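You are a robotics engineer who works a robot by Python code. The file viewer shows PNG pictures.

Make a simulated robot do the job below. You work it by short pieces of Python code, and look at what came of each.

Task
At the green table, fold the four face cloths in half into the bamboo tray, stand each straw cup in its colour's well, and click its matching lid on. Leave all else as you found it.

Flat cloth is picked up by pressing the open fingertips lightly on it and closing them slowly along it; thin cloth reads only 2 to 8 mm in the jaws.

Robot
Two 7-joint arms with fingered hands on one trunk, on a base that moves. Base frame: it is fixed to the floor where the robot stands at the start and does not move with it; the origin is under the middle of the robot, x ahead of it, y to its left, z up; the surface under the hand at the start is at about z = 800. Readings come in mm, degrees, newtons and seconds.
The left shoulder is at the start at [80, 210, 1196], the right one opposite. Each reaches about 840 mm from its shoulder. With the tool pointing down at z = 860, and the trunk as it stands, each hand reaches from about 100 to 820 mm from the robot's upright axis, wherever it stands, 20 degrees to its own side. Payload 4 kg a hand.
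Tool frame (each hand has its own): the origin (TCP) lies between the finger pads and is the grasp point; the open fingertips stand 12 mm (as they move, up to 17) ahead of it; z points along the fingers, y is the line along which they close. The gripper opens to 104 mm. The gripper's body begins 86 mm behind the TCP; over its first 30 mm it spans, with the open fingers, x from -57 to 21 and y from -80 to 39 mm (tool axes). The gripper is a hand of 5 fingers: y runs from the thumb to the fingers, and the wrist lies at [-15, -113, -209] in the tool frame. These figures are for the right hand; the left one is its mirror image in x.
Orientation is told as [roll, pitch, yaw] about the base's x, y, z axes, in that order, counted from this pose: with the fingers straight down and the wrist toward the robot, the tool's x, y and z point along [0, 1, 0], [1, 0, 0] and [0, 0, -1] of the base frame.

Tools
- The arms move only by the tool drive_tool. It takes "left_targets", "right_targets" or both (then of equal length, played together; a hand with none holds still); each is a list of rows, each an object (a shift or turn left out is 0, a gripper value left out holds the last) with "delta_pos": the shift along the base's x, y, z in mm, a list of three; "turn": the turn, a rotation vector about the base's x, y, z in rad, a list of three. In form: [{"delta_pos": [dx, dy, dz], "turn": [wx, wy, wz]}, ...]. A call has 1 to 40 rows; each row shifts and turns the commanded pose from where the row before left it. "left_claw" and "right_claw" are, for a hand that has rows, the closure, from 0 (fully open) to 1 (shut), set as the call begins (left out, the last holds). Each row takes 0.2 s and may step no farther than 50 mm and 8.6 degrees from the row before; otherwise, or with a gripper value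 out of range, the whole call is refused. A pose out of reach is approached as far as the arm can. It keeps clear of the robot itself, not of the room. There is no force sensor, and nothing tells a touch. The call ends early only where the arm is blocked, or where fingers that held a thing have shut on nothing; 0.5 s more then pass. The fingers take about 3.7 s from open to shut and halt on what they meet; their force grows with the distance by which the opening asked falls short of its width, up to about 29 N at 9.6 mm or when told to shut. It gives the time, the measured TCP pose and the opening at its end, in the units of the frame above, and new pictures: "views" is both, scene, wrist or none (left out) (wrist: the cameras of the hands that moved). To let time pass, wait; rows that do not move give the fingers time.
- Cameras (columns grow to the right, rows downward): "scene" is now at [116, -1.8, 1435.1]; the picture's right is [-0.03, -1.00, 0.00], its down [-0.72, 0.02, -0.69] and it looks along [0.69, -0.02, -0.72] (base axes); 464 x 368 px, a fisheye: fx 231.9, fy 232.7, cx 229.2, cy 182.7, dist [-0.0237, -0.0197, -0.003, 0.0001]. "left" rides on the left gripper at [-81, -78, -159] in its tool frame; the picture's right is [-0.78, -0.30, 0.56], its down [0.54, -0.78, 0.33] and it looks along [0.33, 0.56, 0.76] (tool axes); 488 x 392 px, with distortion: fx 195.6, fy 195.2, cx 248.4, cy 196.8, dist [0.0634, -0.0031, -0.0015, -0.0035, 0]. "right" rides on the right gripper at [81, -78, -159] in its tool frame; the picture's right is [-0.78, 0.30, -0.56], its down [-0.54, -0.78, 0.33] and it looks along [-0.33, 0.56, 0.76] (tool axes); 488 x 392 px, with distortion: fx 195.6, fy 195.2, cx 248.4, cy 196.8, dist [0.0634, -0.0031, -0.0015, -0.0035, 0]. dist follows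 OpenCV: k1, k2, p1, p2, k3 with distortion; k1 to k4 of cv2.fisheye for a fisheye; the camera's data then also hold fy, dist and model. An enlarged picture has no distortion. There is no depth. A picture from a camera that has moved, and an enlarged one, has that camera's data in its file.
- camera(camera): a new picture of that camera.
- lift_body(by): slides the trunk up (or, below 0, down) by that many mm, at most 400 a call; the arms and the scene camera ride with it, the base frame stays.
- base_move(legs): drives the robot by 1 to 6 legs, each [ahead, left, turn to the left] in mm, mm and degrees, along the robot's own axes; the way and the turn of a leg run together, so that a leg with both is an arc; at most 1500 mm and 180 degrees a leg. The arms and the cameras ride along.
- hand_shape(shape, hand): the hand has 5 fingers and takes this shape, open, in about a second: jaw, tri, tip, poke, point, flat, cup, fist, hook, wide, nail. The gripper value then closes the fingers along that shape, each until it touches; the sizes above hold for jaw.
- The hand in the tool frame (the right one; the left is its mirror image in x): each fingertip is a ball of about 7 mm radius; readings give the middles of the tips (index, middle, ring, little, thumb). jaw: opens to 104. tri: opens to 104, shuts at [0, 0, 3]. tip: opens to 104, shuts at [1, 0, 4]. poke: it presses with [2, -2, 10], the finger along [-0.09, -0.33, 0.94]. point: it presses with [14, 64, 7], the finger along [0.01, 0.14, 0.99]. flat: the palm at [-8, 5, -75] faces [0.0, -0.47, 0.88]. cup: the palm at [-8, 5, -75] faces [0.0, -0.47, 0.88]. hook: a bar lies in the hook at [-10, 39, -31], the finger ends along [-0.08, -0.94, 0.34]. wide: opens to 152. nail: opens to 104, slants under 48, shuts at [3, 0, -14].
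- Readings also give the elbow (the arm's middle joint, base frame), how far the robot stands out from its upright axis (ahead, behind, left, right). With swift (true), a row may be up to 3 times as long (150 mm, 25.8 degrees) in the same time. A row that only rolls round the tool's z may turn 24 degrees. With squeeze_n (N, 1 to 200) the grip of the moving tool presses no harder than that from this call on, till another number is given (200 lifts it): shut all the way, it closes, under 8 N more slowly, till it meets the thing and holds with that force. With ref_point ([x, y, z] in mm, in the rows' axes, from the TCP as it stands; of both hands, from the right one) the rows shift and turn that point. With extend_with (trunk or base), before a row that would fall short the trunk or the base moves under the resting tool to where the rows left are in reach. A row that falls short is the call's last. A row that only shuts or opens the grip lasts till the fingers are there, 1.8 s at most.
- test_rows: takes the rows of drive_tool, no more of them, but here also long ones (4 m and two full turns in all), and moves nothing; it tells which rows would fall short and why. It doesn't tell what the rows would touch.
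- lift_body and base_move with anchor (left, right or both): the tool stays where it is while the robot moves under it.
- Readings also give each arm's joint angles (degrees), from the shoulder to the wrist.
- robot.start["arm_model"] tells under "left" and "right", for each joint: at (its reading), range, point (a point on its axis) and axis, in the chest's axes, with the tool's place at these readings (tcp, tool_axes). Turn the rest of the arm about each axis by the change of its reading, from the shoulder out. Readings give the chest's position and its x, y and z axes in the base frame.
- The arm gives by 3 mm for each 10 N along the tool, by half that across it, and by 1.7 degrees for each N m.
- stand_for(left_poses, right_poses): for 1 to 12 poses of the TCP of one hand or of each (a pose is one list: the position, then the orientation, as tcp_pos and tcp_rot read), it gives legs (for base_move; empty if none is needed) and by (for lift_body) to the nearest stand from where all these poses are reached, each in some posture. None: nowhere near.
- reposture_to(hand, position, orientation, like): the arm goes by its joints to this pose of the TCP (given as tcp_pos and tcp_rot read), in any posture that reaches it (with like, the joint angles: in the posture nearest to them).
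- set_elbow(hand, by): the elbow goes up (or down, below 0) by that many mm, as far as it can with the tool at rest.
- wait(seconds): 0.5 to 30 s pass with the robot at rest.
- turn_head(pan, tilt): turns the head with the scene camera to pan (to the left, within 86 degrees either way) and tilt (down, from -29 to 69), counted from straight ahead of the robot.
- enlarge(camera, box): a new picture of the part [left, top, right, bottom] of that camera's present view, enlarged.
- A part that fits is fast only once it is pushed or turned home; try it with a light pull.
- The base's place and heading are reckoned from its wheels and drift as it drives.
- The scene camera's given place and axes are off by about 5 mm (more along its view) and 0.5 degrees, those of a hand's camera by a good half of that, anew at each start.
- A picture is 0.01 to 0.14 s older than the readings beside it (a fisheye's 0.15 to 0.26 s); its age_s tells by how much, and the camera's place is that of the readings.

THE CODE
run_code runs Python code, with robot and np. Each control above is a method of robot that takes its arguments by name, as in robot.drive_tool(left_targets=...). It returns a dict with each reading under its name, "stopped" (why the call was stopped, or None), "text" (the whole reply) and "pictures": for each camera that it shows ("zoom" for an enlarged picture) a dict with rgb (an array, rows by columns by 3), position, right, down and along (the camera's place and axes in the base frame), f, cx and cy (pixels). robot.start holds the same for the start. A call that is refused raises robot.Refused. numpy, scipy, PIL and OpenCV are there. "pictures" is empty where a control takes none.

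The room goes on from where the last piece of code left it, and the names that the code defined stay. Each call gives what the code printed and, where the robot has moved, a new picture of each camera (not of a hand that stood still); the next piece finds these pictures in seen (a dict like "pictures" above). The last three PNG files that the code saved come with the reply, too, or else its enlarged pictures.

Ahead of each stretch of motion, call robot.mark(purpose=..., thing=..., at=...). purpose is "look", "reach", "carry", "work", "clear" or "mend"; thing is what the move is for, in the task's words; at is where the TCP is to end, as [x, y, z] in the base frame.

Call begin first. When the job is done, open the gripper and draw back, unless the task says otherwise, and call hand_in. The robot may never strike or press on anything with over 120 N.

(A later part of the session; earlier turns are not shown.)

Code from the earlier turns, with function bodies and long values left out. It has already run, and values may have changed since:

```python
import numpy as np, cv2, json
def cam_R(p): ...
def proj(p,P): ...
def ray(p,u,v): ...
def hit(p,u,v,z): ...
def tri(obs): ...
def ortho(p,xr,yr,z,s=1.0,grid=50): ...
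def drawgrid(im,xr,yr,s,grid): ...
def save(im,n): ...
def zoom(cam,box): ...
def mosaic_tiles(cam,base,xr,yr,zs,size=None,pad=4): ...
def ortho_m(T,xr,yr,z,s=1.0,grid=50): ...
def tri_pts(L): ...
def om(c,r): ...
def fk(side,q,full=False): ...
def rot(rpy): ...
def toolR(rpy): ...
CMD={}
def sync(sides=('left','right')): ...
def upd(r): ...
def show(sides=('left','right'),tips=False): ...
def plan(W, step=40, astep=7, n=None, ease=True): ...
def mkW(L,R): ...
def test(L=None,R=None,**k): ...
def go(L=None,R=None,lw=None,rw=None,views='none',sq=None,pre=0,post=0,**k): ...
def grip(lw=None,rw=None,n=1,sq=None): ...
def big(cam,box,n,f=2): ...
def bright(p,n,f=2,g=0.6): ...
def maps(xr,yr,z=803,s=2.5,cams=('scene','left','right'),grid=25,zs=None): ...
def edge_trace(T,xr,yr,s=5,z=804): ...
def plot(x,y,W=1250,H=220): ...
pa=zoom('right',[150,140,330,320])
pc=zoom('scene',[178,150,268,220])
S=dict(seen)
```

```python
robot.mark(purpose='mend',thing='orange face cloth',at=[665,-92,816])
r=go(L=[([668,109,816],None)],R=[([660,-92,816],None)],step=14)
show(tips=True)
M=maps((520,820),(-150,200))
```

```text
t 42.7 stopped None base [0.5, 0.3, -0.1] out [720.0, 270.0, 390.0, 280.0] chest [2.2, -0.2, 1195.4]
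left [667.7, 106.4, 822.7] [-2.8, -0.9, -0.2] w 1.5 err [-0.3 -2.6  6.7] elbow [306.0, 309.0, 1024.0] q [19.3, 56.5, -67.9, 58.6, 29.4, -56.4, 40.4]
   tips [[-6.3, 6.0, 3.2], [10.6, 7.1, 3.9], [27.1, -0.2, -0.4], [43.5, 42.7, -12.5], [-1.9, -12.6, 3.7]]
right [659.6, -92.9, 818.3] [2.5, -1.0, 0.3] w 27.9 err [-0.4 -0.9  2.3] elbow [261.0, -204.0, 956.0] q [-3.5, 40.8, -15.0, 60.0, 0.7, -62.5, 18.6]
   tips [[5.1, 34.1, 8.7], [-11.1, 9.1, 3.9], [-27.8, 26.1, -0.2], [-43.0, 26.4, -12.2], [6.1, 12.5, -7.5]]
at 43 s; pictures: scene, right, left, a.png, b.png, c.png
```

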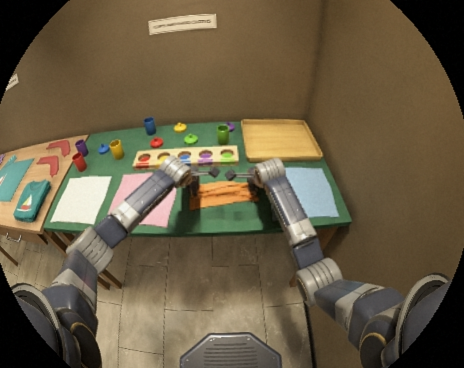

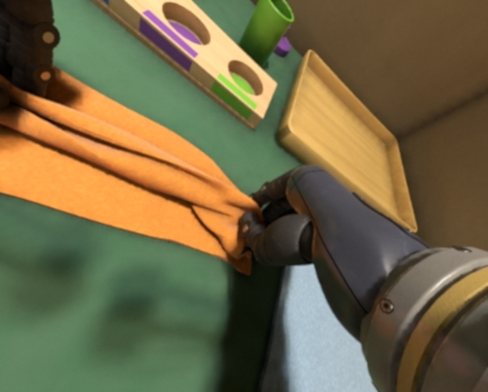

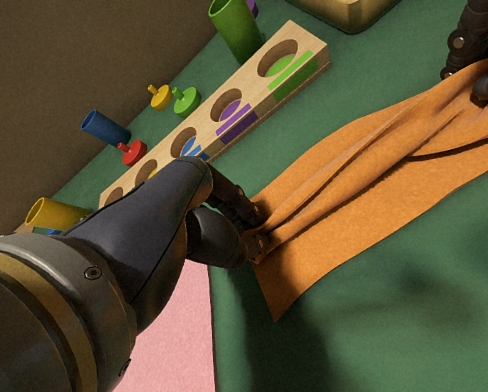

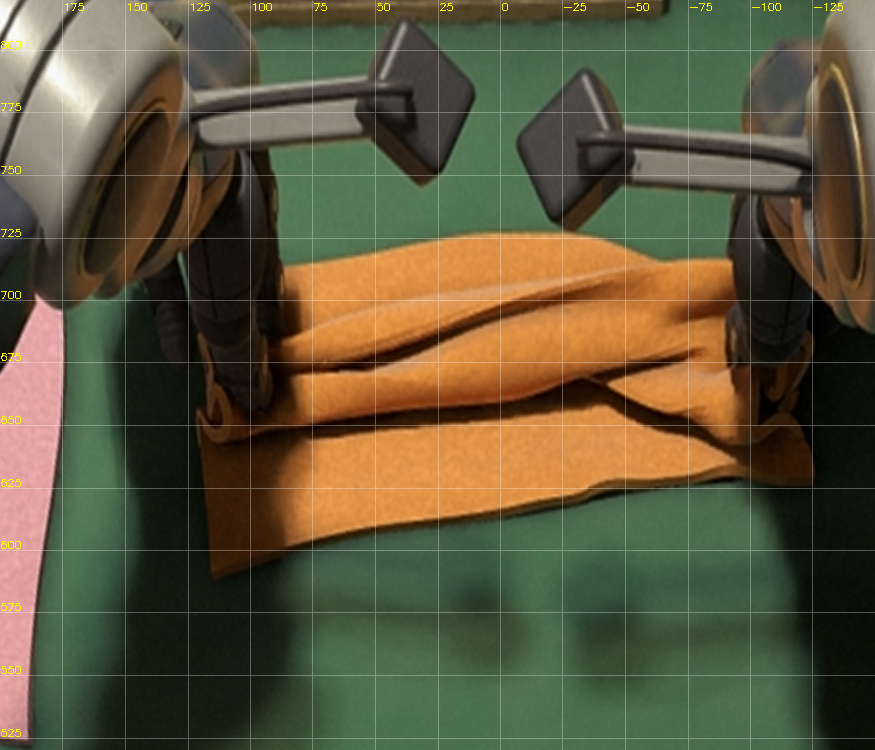

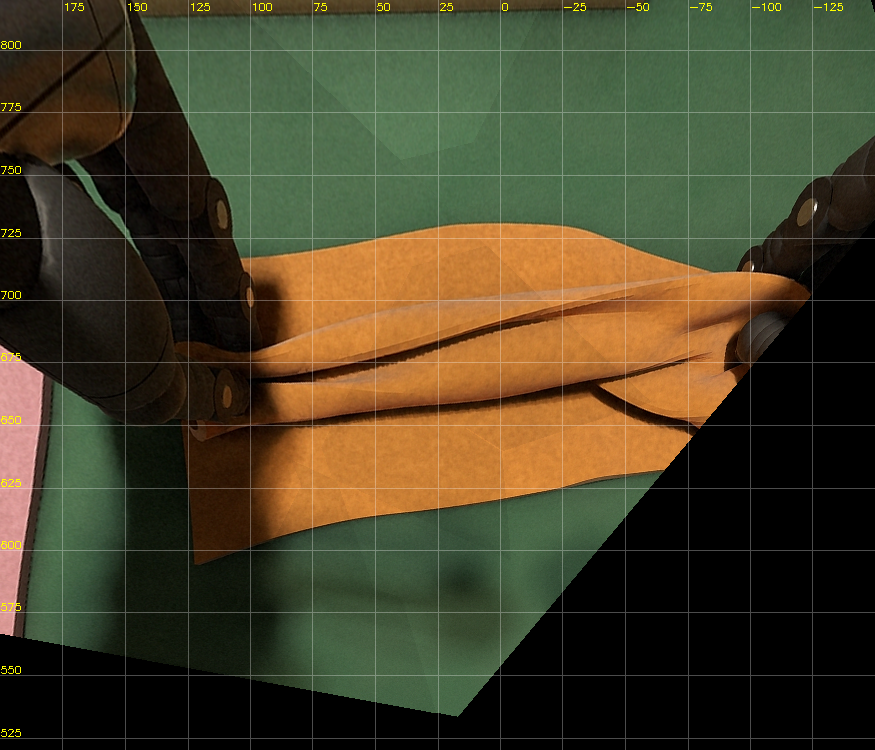

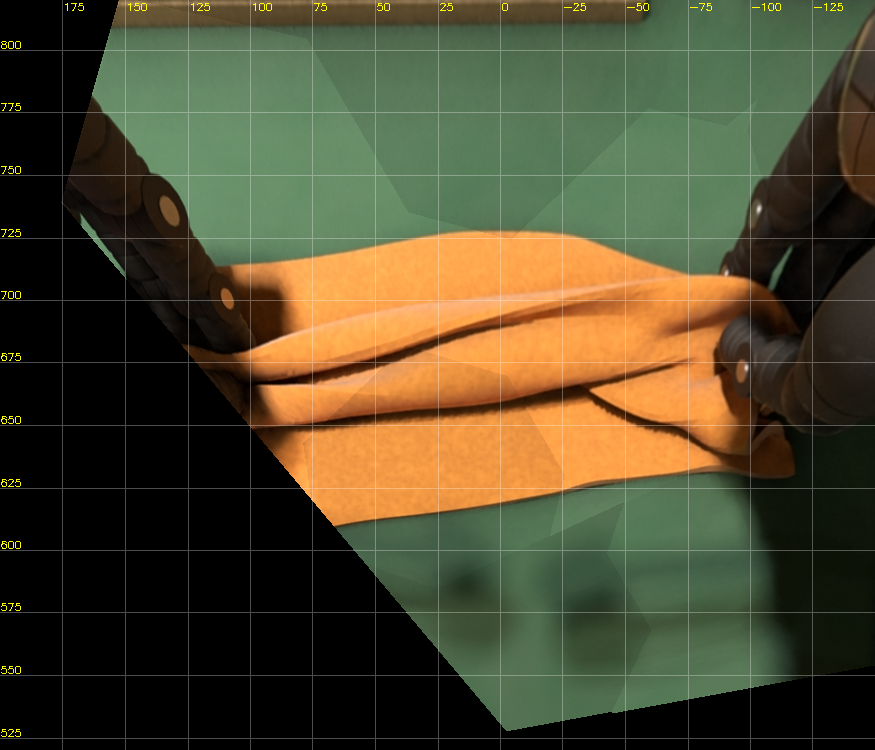

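```python
robot.mark(purpose='mend',thing='orange face cloth',at=[712,-92,830])
r=go(L=[([680,109,833],None),([722,110,831],None)],R=[([672,-92,833],None),([714,-93,831],None)],step=14)
show(tips=True)
M=maps((520,820),(-150,200))
```

```text
t 44.5 stopped None base [0.5, 0.3, -0.1] out [770.0, 270.0, 350.0, 280.0] chest [4.2, 0.3, 1196.1]
left [721.0, 109.0, 831.7] [-2.6, -0.5, -0.1] w 1.5 err [-1.  -1.   0.7] elbow [337.0, 276.0, 1056.0] q [10.5, 63.7, -64.2, 40.1, 37.1, -50.5, 32.8]
   tips [[-6.3, 6.0, 3.2], [10.6, 7.1, 3.9], [27.1, -0.2, -0.4], [43.5, 42.7, -12.5], [-1.1, -13.4, 3.9]]
right [713.0, -93.3, 831.8] [2.5, -0.7, 0.3] w 27.9 err [-1.  -0.3  0.8] elbow [306.0, -195.0, 998.0] q [-5.0, 52.5, -13.7, 42.8, 3.0, -57.1, 16.8]
   tips [[5.1, 34.1, 8.7], [-11.1, 9.1, 3.9], [-27.8, 26.1, -0.2], [-43.0, 26.4, -12.2], [6.1, 12.5, -7.5]]
at 45 s; pictures: scene, right, left, a.png, b.png, c.png
```

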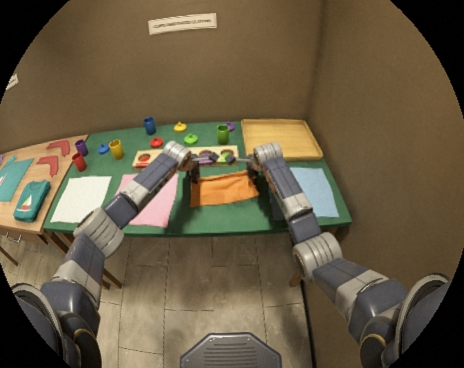

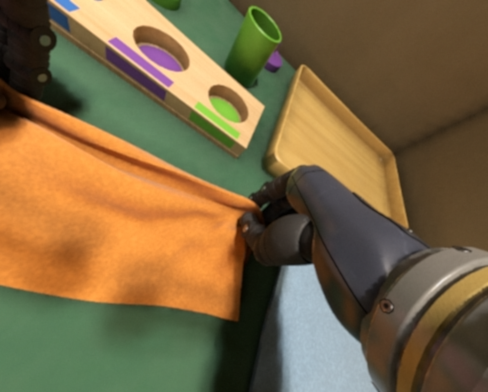

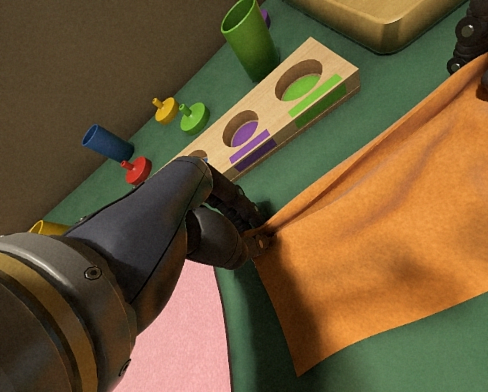

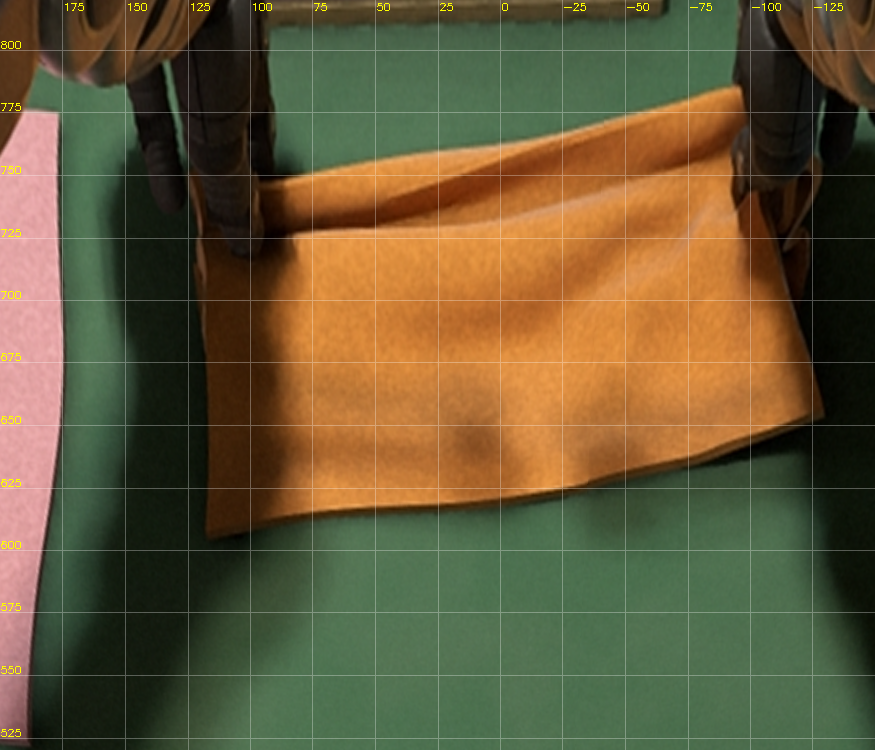

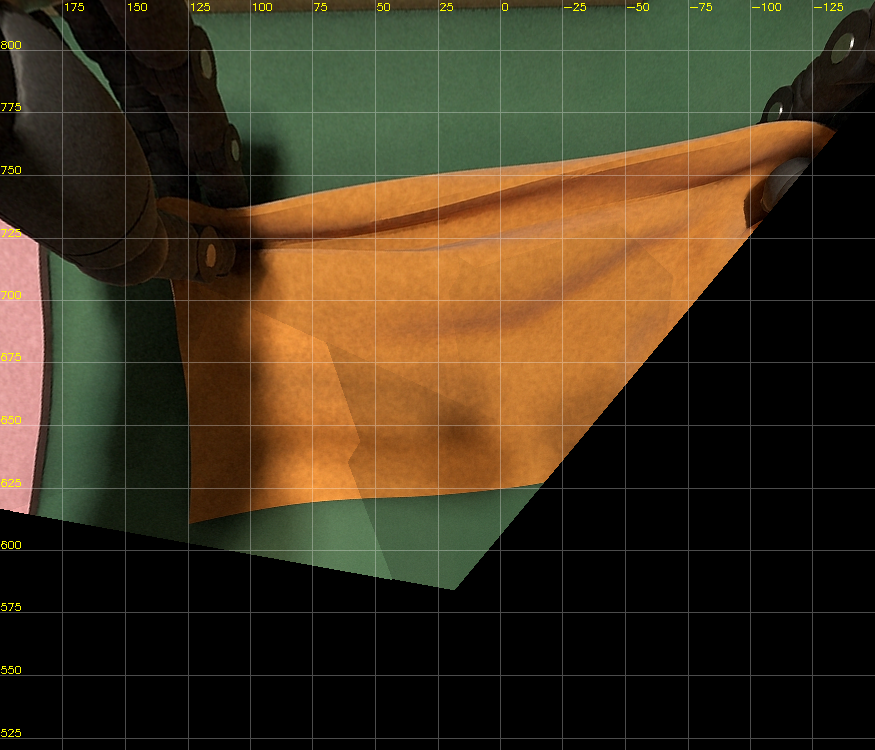

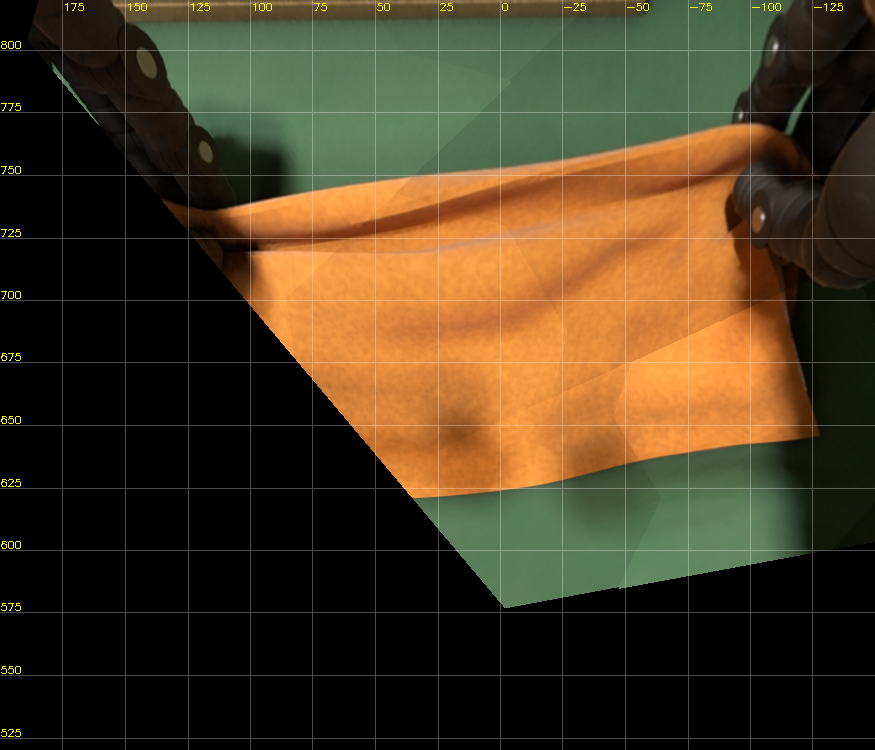

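```python
robot.mark(purpose='mend',thing='orange face cloth',at=[668,-93,845])
r=grip(50,50,n=8);show(tips=True)
r=go(L=[([715,110,868],None),([640,107,850],[-2.5,-3,0])],R=[([710,-93,872],None),([668,-95,855],[2.5,-3,0])],step=25)
show(tips=True)
M=maps((520,820),(-150,200))
```

```text
t 47.1 stopped None base [0.5, 0.3, -0.1] out [790.0, 270.0, 350.0, 280.0] chest [4.4, 0.2, 1196.1]
left [721.3, 109.5, 831.7] [-2.6, -0.6, -0.1] w 49.8 err [-0.7 -0.5  0.7] elbow [337.0, 276.0, 1056.0] q [10.5, 63.7, -64.3, 40.2, 37.0, -50.4, 32.8]
   tips [[-6.2, 32.2, 4.1], [11.7, 31.5, 3.6], [28.1, 33.0, 0.5], [42.5, 34.0, -11.5], [0.3, -33.5, 2.9]]
right [713.4, -93.8, 831.5] [2.4, -0.7, 0.2] w 50.4 err [-0.6 -0.8  0.5] elbow [306.0, -195.0, 998.0] q [-5.0, 52.6, -13.7, 42.7, 2.9, -57.1, 17.0]
   tips [[5.7, 32.2, 4.3], [-10.7, 32.1, 4.0], [-28.1, 32.2, -0.5], [-41.4, 33.9, -11.6], [-0.3, -33.2, 2.9]]
t 48.8 stopped None base [0.5, 0.3, -0.1] out [730.0, 270.0, 410.0, 280.0] chest [3.7, 0.3, 1195.1]
left [638.5, 106.5, 850.4] [-2.3, -3.0, 0.2] w 49.8 err [-1.5 -0.5  0.4] elbow [290.0, 330.0, 1016.0] q [25.2, 54.7, -70.5, 72.4, 25.0, -63.1, 45.2]
   tips [[-6.2, 32.2, 4.1], [11.7, 31.5, 3.6], [28.1, 33.0, 0.5], [42.5, 34.0, -11.5], [0.3, -33.5, 2.9]]
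right [667.0, -95.9, 855.1] [2.3, -3.1, 0.1] w 50.4 err [-1.  -0.9  0.1] elbow [269.0, -209.0, 961.0] q [-2.1, 42.6, -16.5, 64.1, 1.3, -66.1, 18.9]
   tips [[5.7, 32.2, 4.3], [-10.7, 32.1, 4.0], [-28.1, 32.2, -0.5], [-41.4, 33.9, -11.6], [-0.3, -33.2, 2.9]]
at 49 s; pictures: scene, right, left, a.png, b.png, c.png
```

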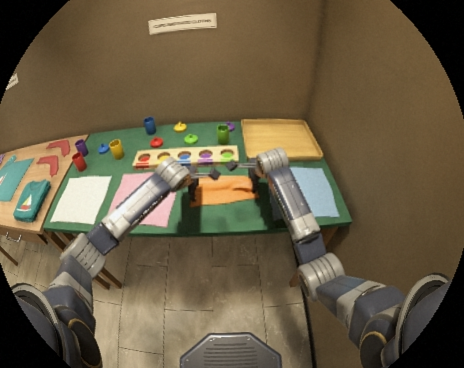

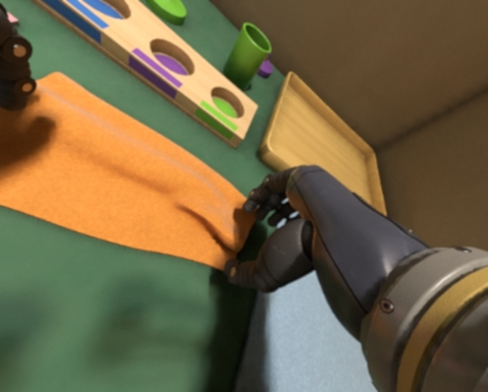

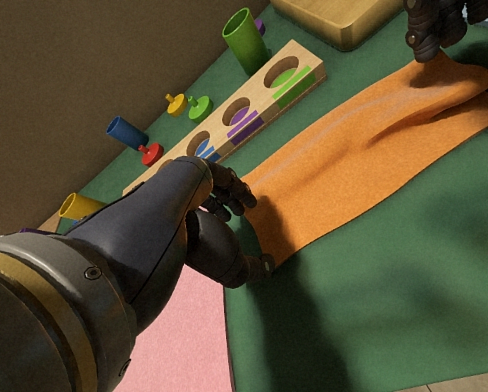

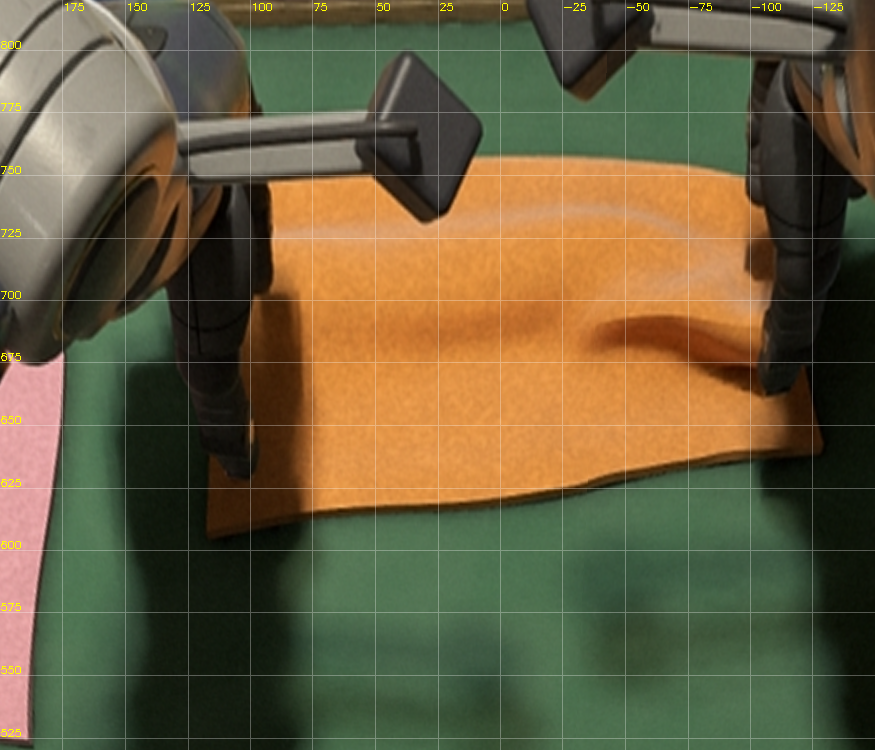

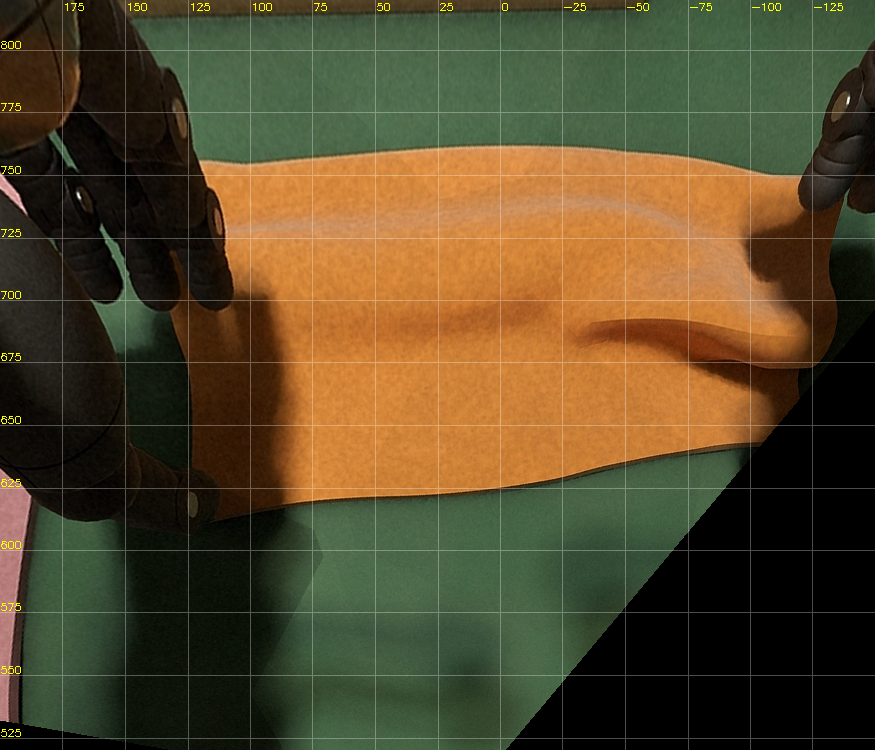

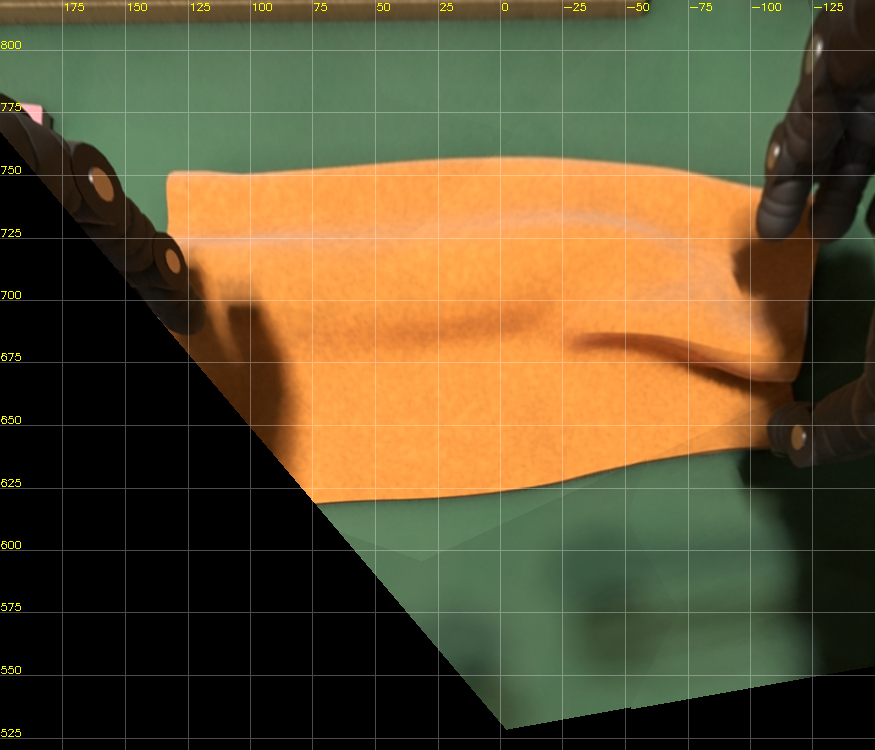

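```python
def tcp_for(point,local,rpy): return np.array(point,float)-toolR(rpy)@np.array(local,float)
TH=[0,-33.2,2.9]
robot.mark(purpose='mend',thing='orange face cloth',at=[640,-99,813])
r1=[2.5,-20,0]
r=go(L=[([639,103,835],[-2.5,-3.3,0]),([639,102,822],None)],R=[(tcp_for([652,-99,828],TH,r1),r1),(tcp_for([651,-99,809.5],TH,r1),r1)],lw=55,step=12)
show()
r=go(R=[(tcp_for([625,-99,809.5],TH,[2.5,-17,0]),[2.5,-17,0]),(tcp_for([612,-99,809.5],TH,[2.5,-8,0]),[2.5,-8,0])],step=12,astep=5)
show(tips=True)
M=maps((520,820),(-150,200))
```

```text
t 50.2 stopped None base [0.5, 0.3, -0.1] out [730.0, 270.0, 400.0, 280.0] chest [2.9, 0.3, 1195.2]
left [637.5, 101.4, 823.3] [-2.4, -3.4, 0.1] w 53.7 err [-1.5 -0.6  1.3] elbow [286.0, 325.0, 1009.0] q [24.6, 52.8, -72.6, 69.8, 22.9, -59.0, 47.1]
right [680.2, -99.5, 825.3] [2.4, -19.8, 0.2] w 50.1 err [-1.  -0.4  1.7] elbow [219.0, -214.0, 929.0] q [-0.8, 31.2, -17.6, 67.0, -9.2, -42.3, 24.6]
t 51.5 stopped None base [0.5, 0.3, -0.1] out [700.0, 270.0, 400.0, 280.0] chest [3.8, 0.4, 1195.1]
left [638.1, 101.7, 823.0] [-2.4, -3.3, 0.1] w 53.7 err [-0.9 -0.3  1. ] elbow [286.0, 325.0, 1009.0] q [24.6, 52.8, -72.6, 69.8, 22.9, -59.0, 47.1]
   tips [[-6.4, 34.2, 4.1], [10.3, 34.3, 3.7], [27.3, 35.0, 0.0], [42.2, 36.9, -11.9], [1.1, -35.7, 3.5]]
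right [643.7, -99.5, 818.3] [2.4, -7.7, 0.0] w 51.3 err [-0.8 -0.4  1.3] elbow [224.0, -214.0, 931.0] q [-0.9, 32.3, -17.2, 70.6, -2.8, -58.1, 20.3]
   tips [[5.7, 32.2, 4.3], [-10.7, 32.1, 4.0], [-28.1, 32.2, -0.5], [-41.4, 33.9, -11.6], [0.6, -34.1, 3.4]]
at 52 s; pictures: scene, right, left, a.png, b.png, c.png
```

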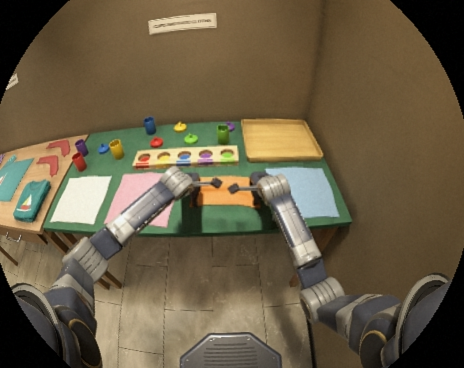

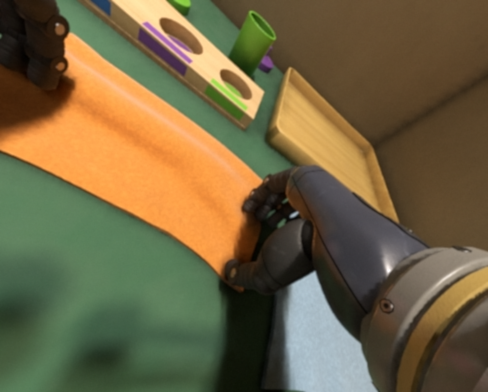

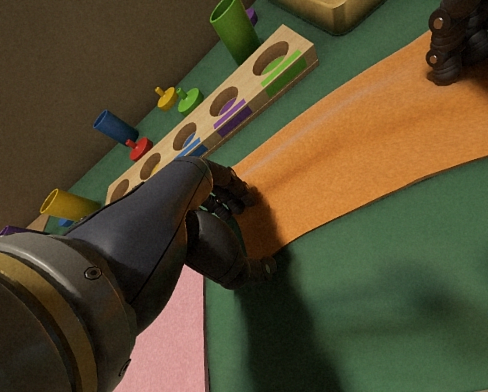

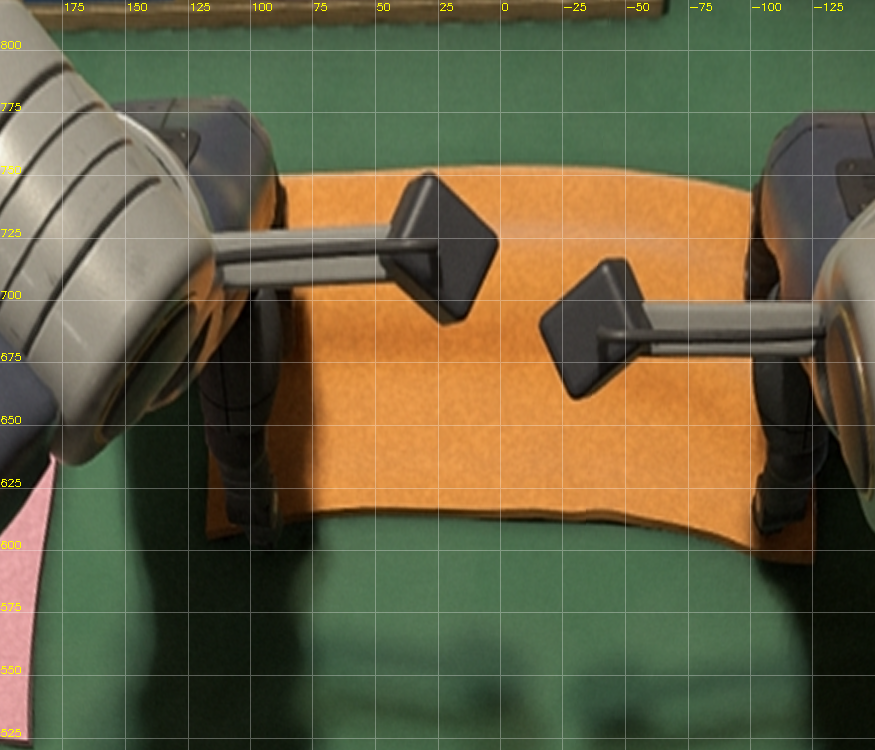

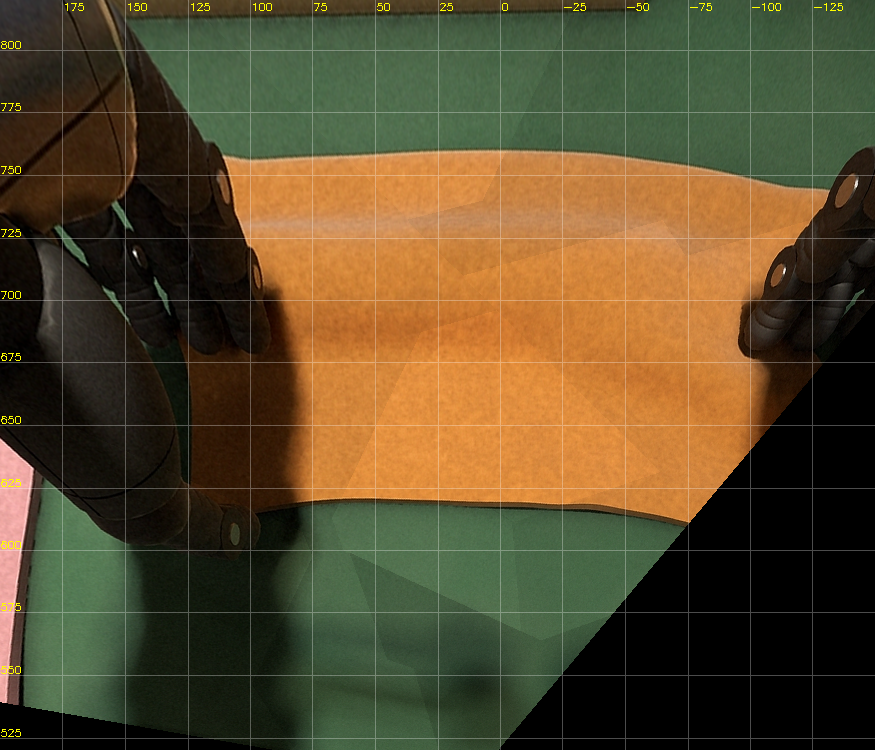

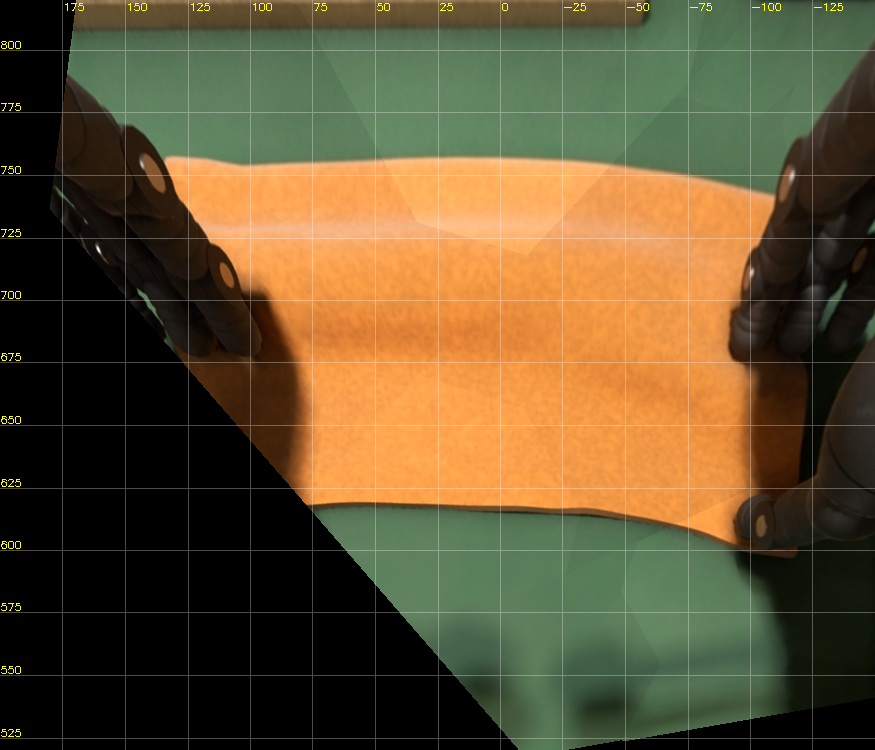

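```python
robot.mark(purpose='mend',thing='orange face cloth',at=[640,-99,813])
r1=[2.5,-1.5,0]
r=go(L=[([634,102,811],[-2.5,-3.3,0])],R=[(tcp_for([606,-99,809.3],TH,r1),r1)],step=6,astep=3,post=1)
show(tips=True)
r=grip(18,18,n=1)
show(tips=True)
bright(zoom('right',[190,180,290,280]),'a',g=0.7);bright(zoom('left',[210,180,310,280]),'b',g=0.6);bright(zoom('scene',[183,165,268,220]),'c',g=0.8)
```

```text
t 52.8 stopped None base [0.5, 0.3, -0.1] out [700.0, 270.0, 400.0, 280.0] chest [3.2, 0.3, 1195.1]
left [633.1, 101.7, 813.2] [-2.4, -3.3, 0.1] w 53.7 err [-0.9 -0.3  2.2] elbow [281.0, 325.0, 1003.0] q [25.1, 51.3, -73.1, 69.9, 21.6, -58.2, 47.5]
   tips [[-6.4, 34.2, 4.1], [10.5, 35.5, 3.9], [27.3, 35.0, 0.0], [42.2, 36.9, -11.9], [0.1, -35.5, 3.0]]
right [639.2, -99.8, 815.4] [2.6, -1.8, 0.0] w 42.3 err [ 0.1 -0.7  2.3] elbow [240.0, -212.0, 941.0] q [-1.4, 35.9, -16.5, 67.2, 0.3, -63.9, 19.0]
   tips [[6.1, 26.7, 2.8], [-11.0, 30.9, 3.3], [-28.4, 27.5, -0.1], [-42.4, 28.6, -12.5], [1.5, -21.5, 1.9]]
t 54.3 stopped None base [0.5, 0.3, -0.1] out [690.0, 270.0, 400.0, 280.0] chest [2.9, 0.1, 1195.1]
left [632.8, 101.1, 813.7] [-2.5, -3.5, 0.1] w 13.8 err [-1.2 -0.9  2.7] elbow [281.0, 325.0, 1003.0] q [25.1, 51.3, -73.1, 70.0, 21.5, -58.1, 47.6]
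   tips [[-6.3, 10.5, 2.7], [11.2, 10.1, 1.1], [28.5, 9.4, 0.9], [43.5, 12.3, -12.3], [-0.4, -6.3, -0.7]]
right [638.1, -99.5, 814.6] [2.7, -1.6, 0.0] w 13.5 err [-1.  -0.4  1.5] elbow [240.0, -212.0, 941.0] q [-1.4, 35.8, -16.5, 67.2, 0.4, -64.0, 19.0]
   tips [[6.0, 12.8, 4.0], [-11.3, 14.6, 4.1], [-27.8, 9.9, 0.4], [-43.1, 11.1, -12.5], [1.0, -5.4, -0.5]]
at 55 s; pictures: scene, right, left, a.png, b.png, c.png
```

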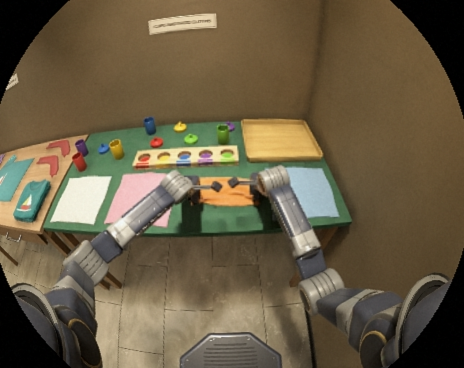

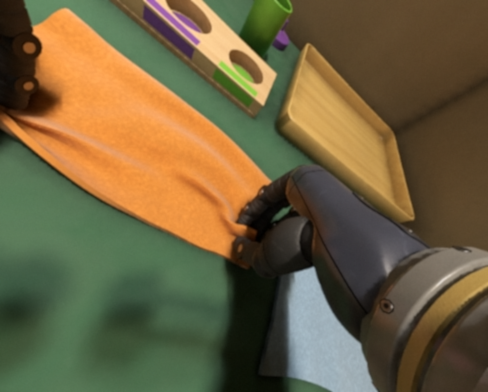

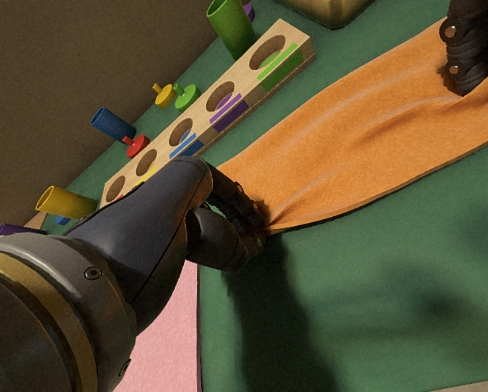

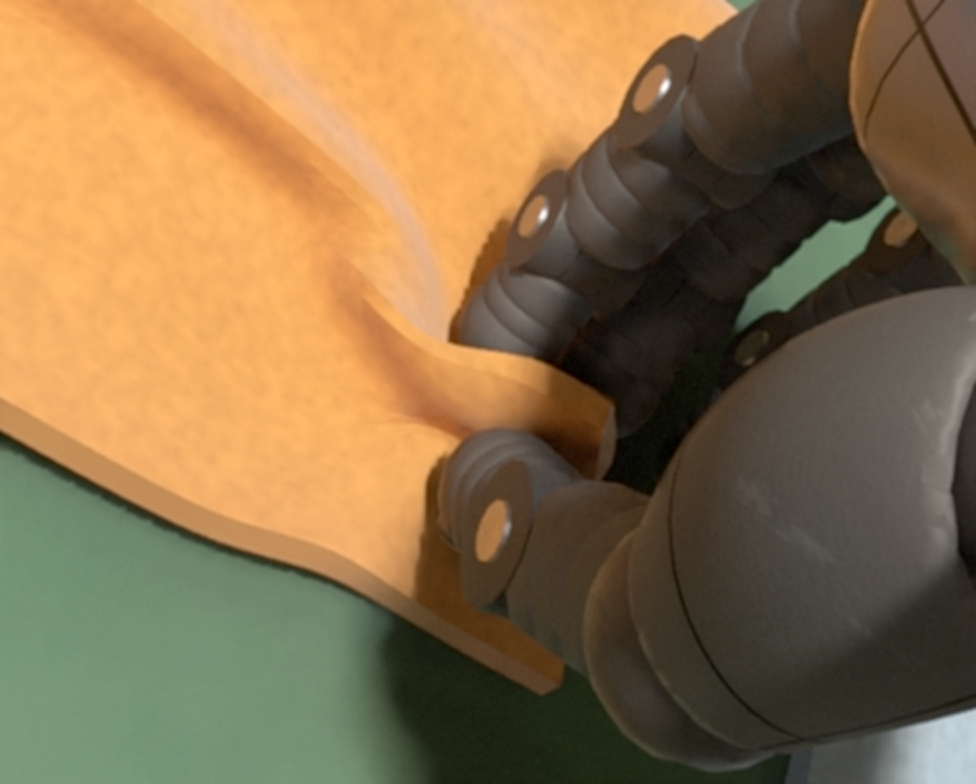

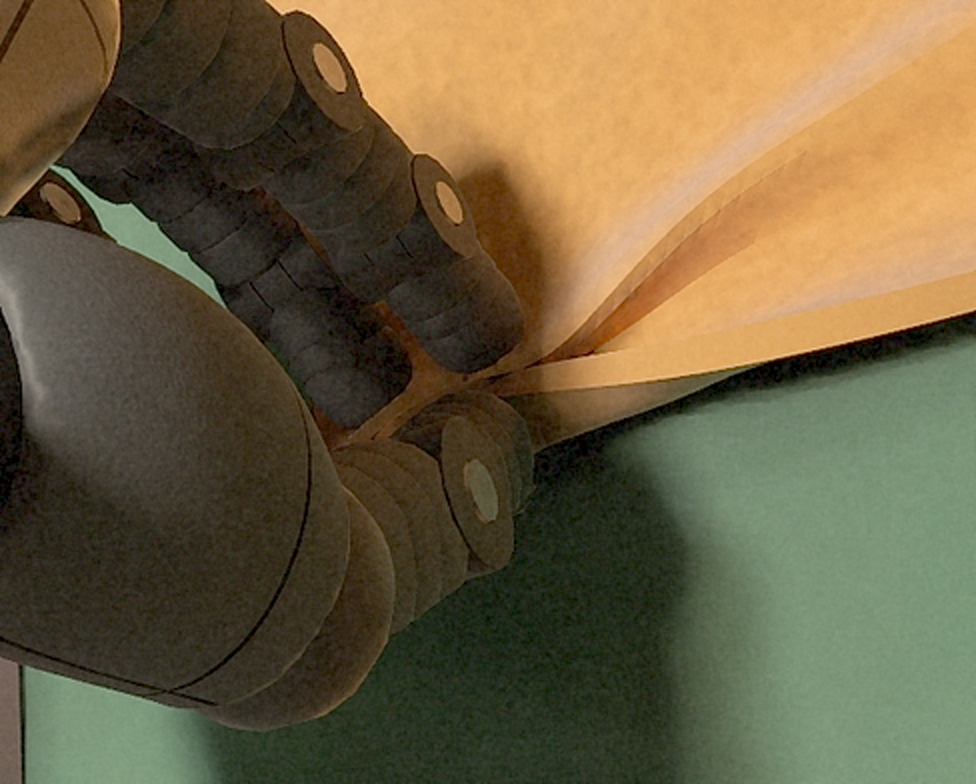

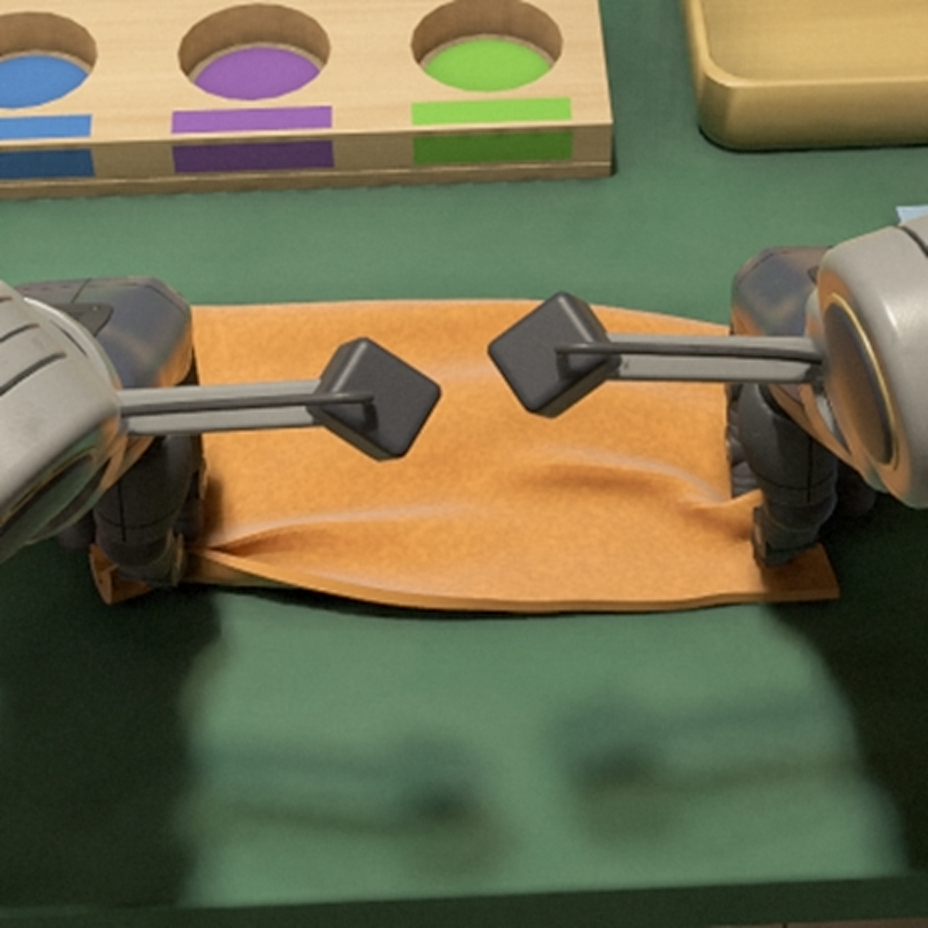

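```python
robot.mark(purpose='work',thing='orange face cloth',at=[640,-99,900])
pl,pr=CMD['left'][0],CMD['right'][0]
r=go(L=[(pl+[0,0,2.2],None)],R=[(pr+[0,0,1.5],None)],lw=4,rw=4,post=4)
show(tips=True)
r=go(L=[([645,102,885],[-2.5,-3,0])],R=[([648,-100,885],[2.5,-3,0])],step=18)
show(tips=True)
bright(zoom('right',[150,140,330,320]),'a',g=0.7);bright(zoom('left',[170,140,350,320]),'b',g=0.6);bright(zoom('scene',[178,150,268,220]),'c',g=0.8)
```

```text
t 56.6 stopped None base [0.5, 0.3, -0.1] out [690.0, 270.0, 400.0, 280.0] chest [3.1, 0.2, 1195.1]
left [633.6, 101.8, 816.8] [-2.5, -3.6, 0.1] w 0.0 err [-0.4 -0.2  3.6] elbow [281.0, 326.0, 1004.0] q [25.2, 51.5, -73.0, 70.4, 21.6, -58.4, 47.5]
   tips [[-6.6, 5.9, 5.2], [11.0, 7.7, 4.1], [28.6, -0.1, 1.7], [42.3, 2.4, -11.9], [-0.5, -8.3, 2.1]]
right [638.3, -99.9, 815.4] [2.7, -1.6, 0.0] w 3.9 err [-0.8 -0.8  0.8] elbow [240.0, -212.0, 941.0] q [-1.3, 35.9, -16.5, 67.3, 0.5, -64.2, 18.9]
   tips [[5.4, 10.0, 3.1], [-10.8, 10.0, 3.7], [-27.6, 3.8, -0.1], [-43.4, 6.4, -12.4], [-0.8, -9.3, 3.2]]
t 58.2 stopped None base [0.5, 0.3, -0.1] out [700.0, 270.0, 410.0, 280.0] chest [4.0, 0.2, 1195.4]
left [644.0, 101.1, 886.1] [-2.5, -2.8, 0.1] w 3.9 err [-1.  -0.9  1.1] elbow [304.0, 330.0, 1035.0] q [23.9, 59.0, -69.0, 73.4, 28.5, -67.1, 45.1]
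   tips [[-6.1, 9.1, 3.4], [11.0, 8.4, 4.4], [27.6, 9.4, 0.8], [42.4, 11.7, -11.0], [-0.2, -9.6, 3.4]]
right [647.5, -100.4, 885.4] [2.5, -2.7, -0.1] w 2.1 err [-0.5 -0.4  0.4] elbow [264.0, -210.0, 958.0] q [-1.6, 41.5, -15.6, 72.3, 1.4, -73.5, 18.1]
   tips [[6.1, 8.7, 3.3], [-10.8, 9.2, 4.9], [-28.4, 2.7, -0.2], [-43.0, 4.4, -12.9], [-0.1, -9.4, 2.7]]
at 58 s; pictures: scene, right, left, a.png, b.png, c.png
```

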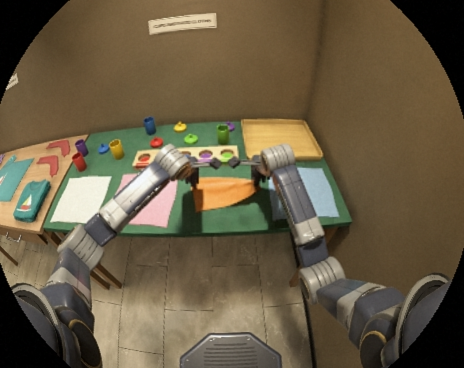

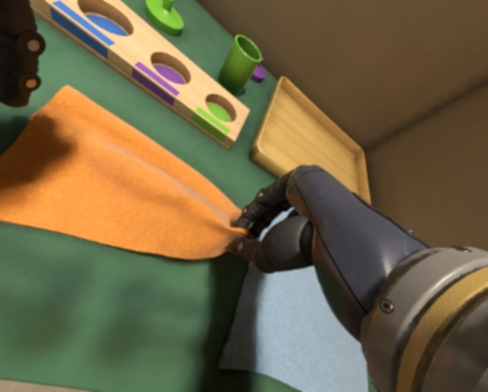

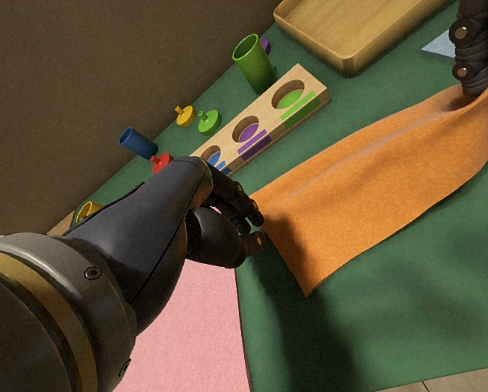

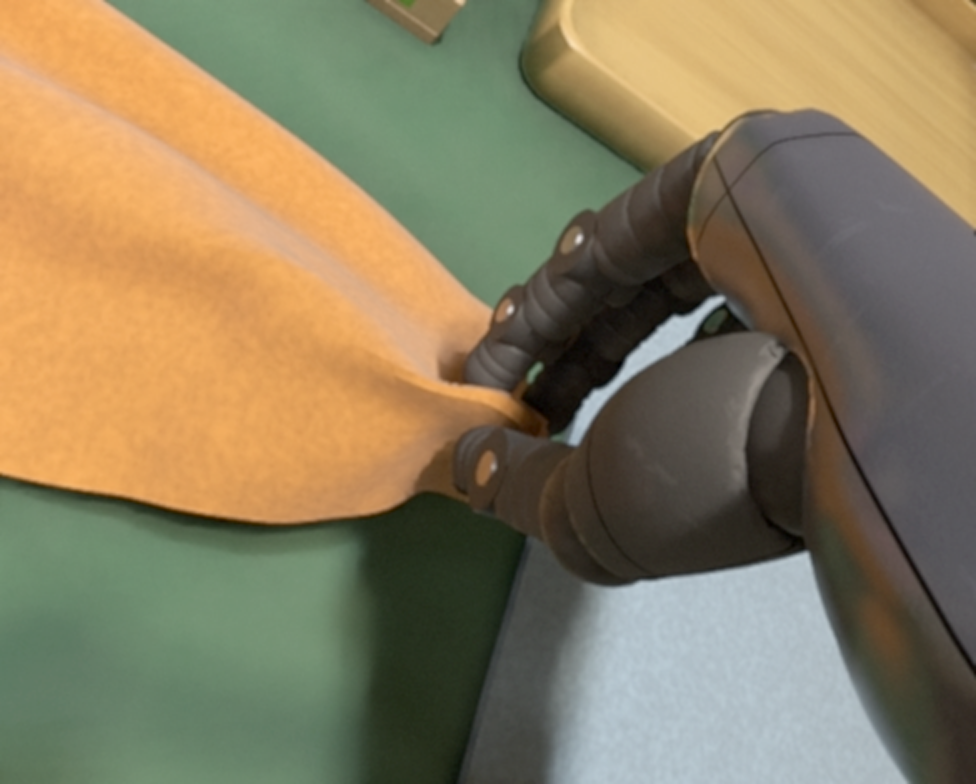

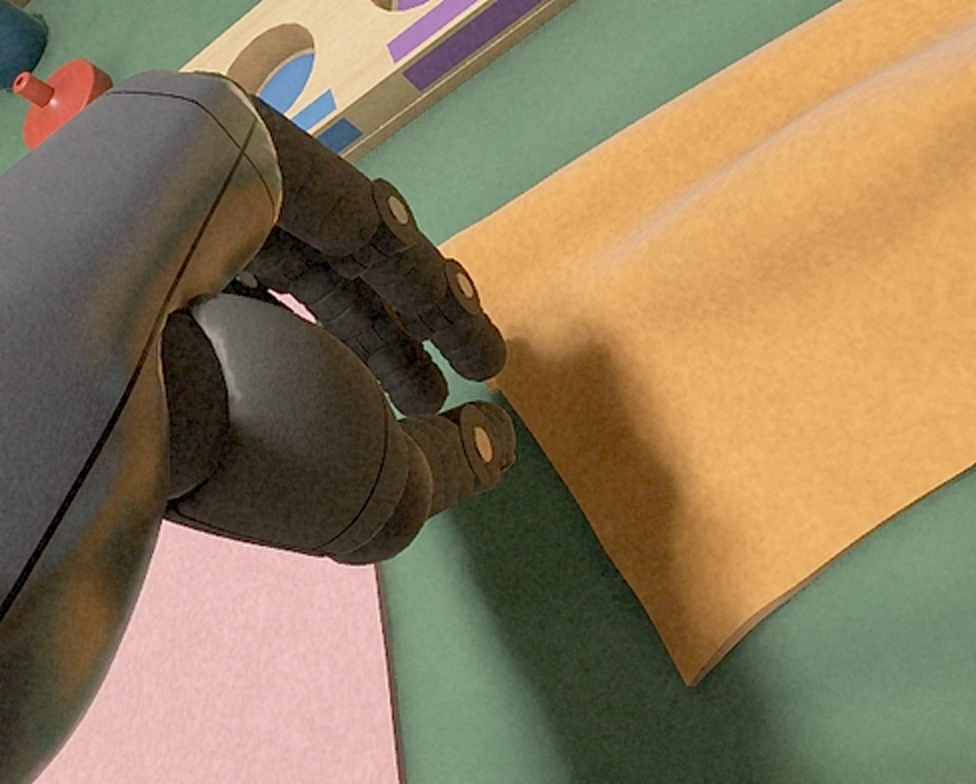

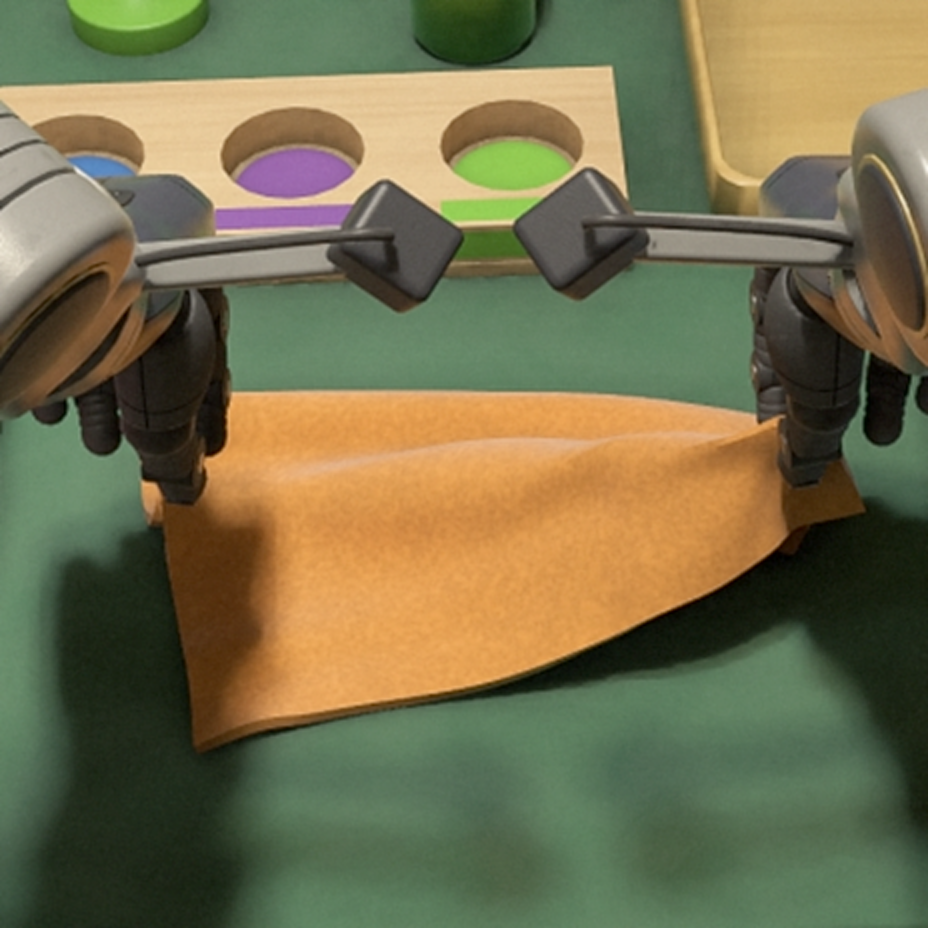

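```python
M=maps((520,820),(-150,200),cams=('scene','left'))
```

```text
at 58 s; pictures: a.png, b.png
```

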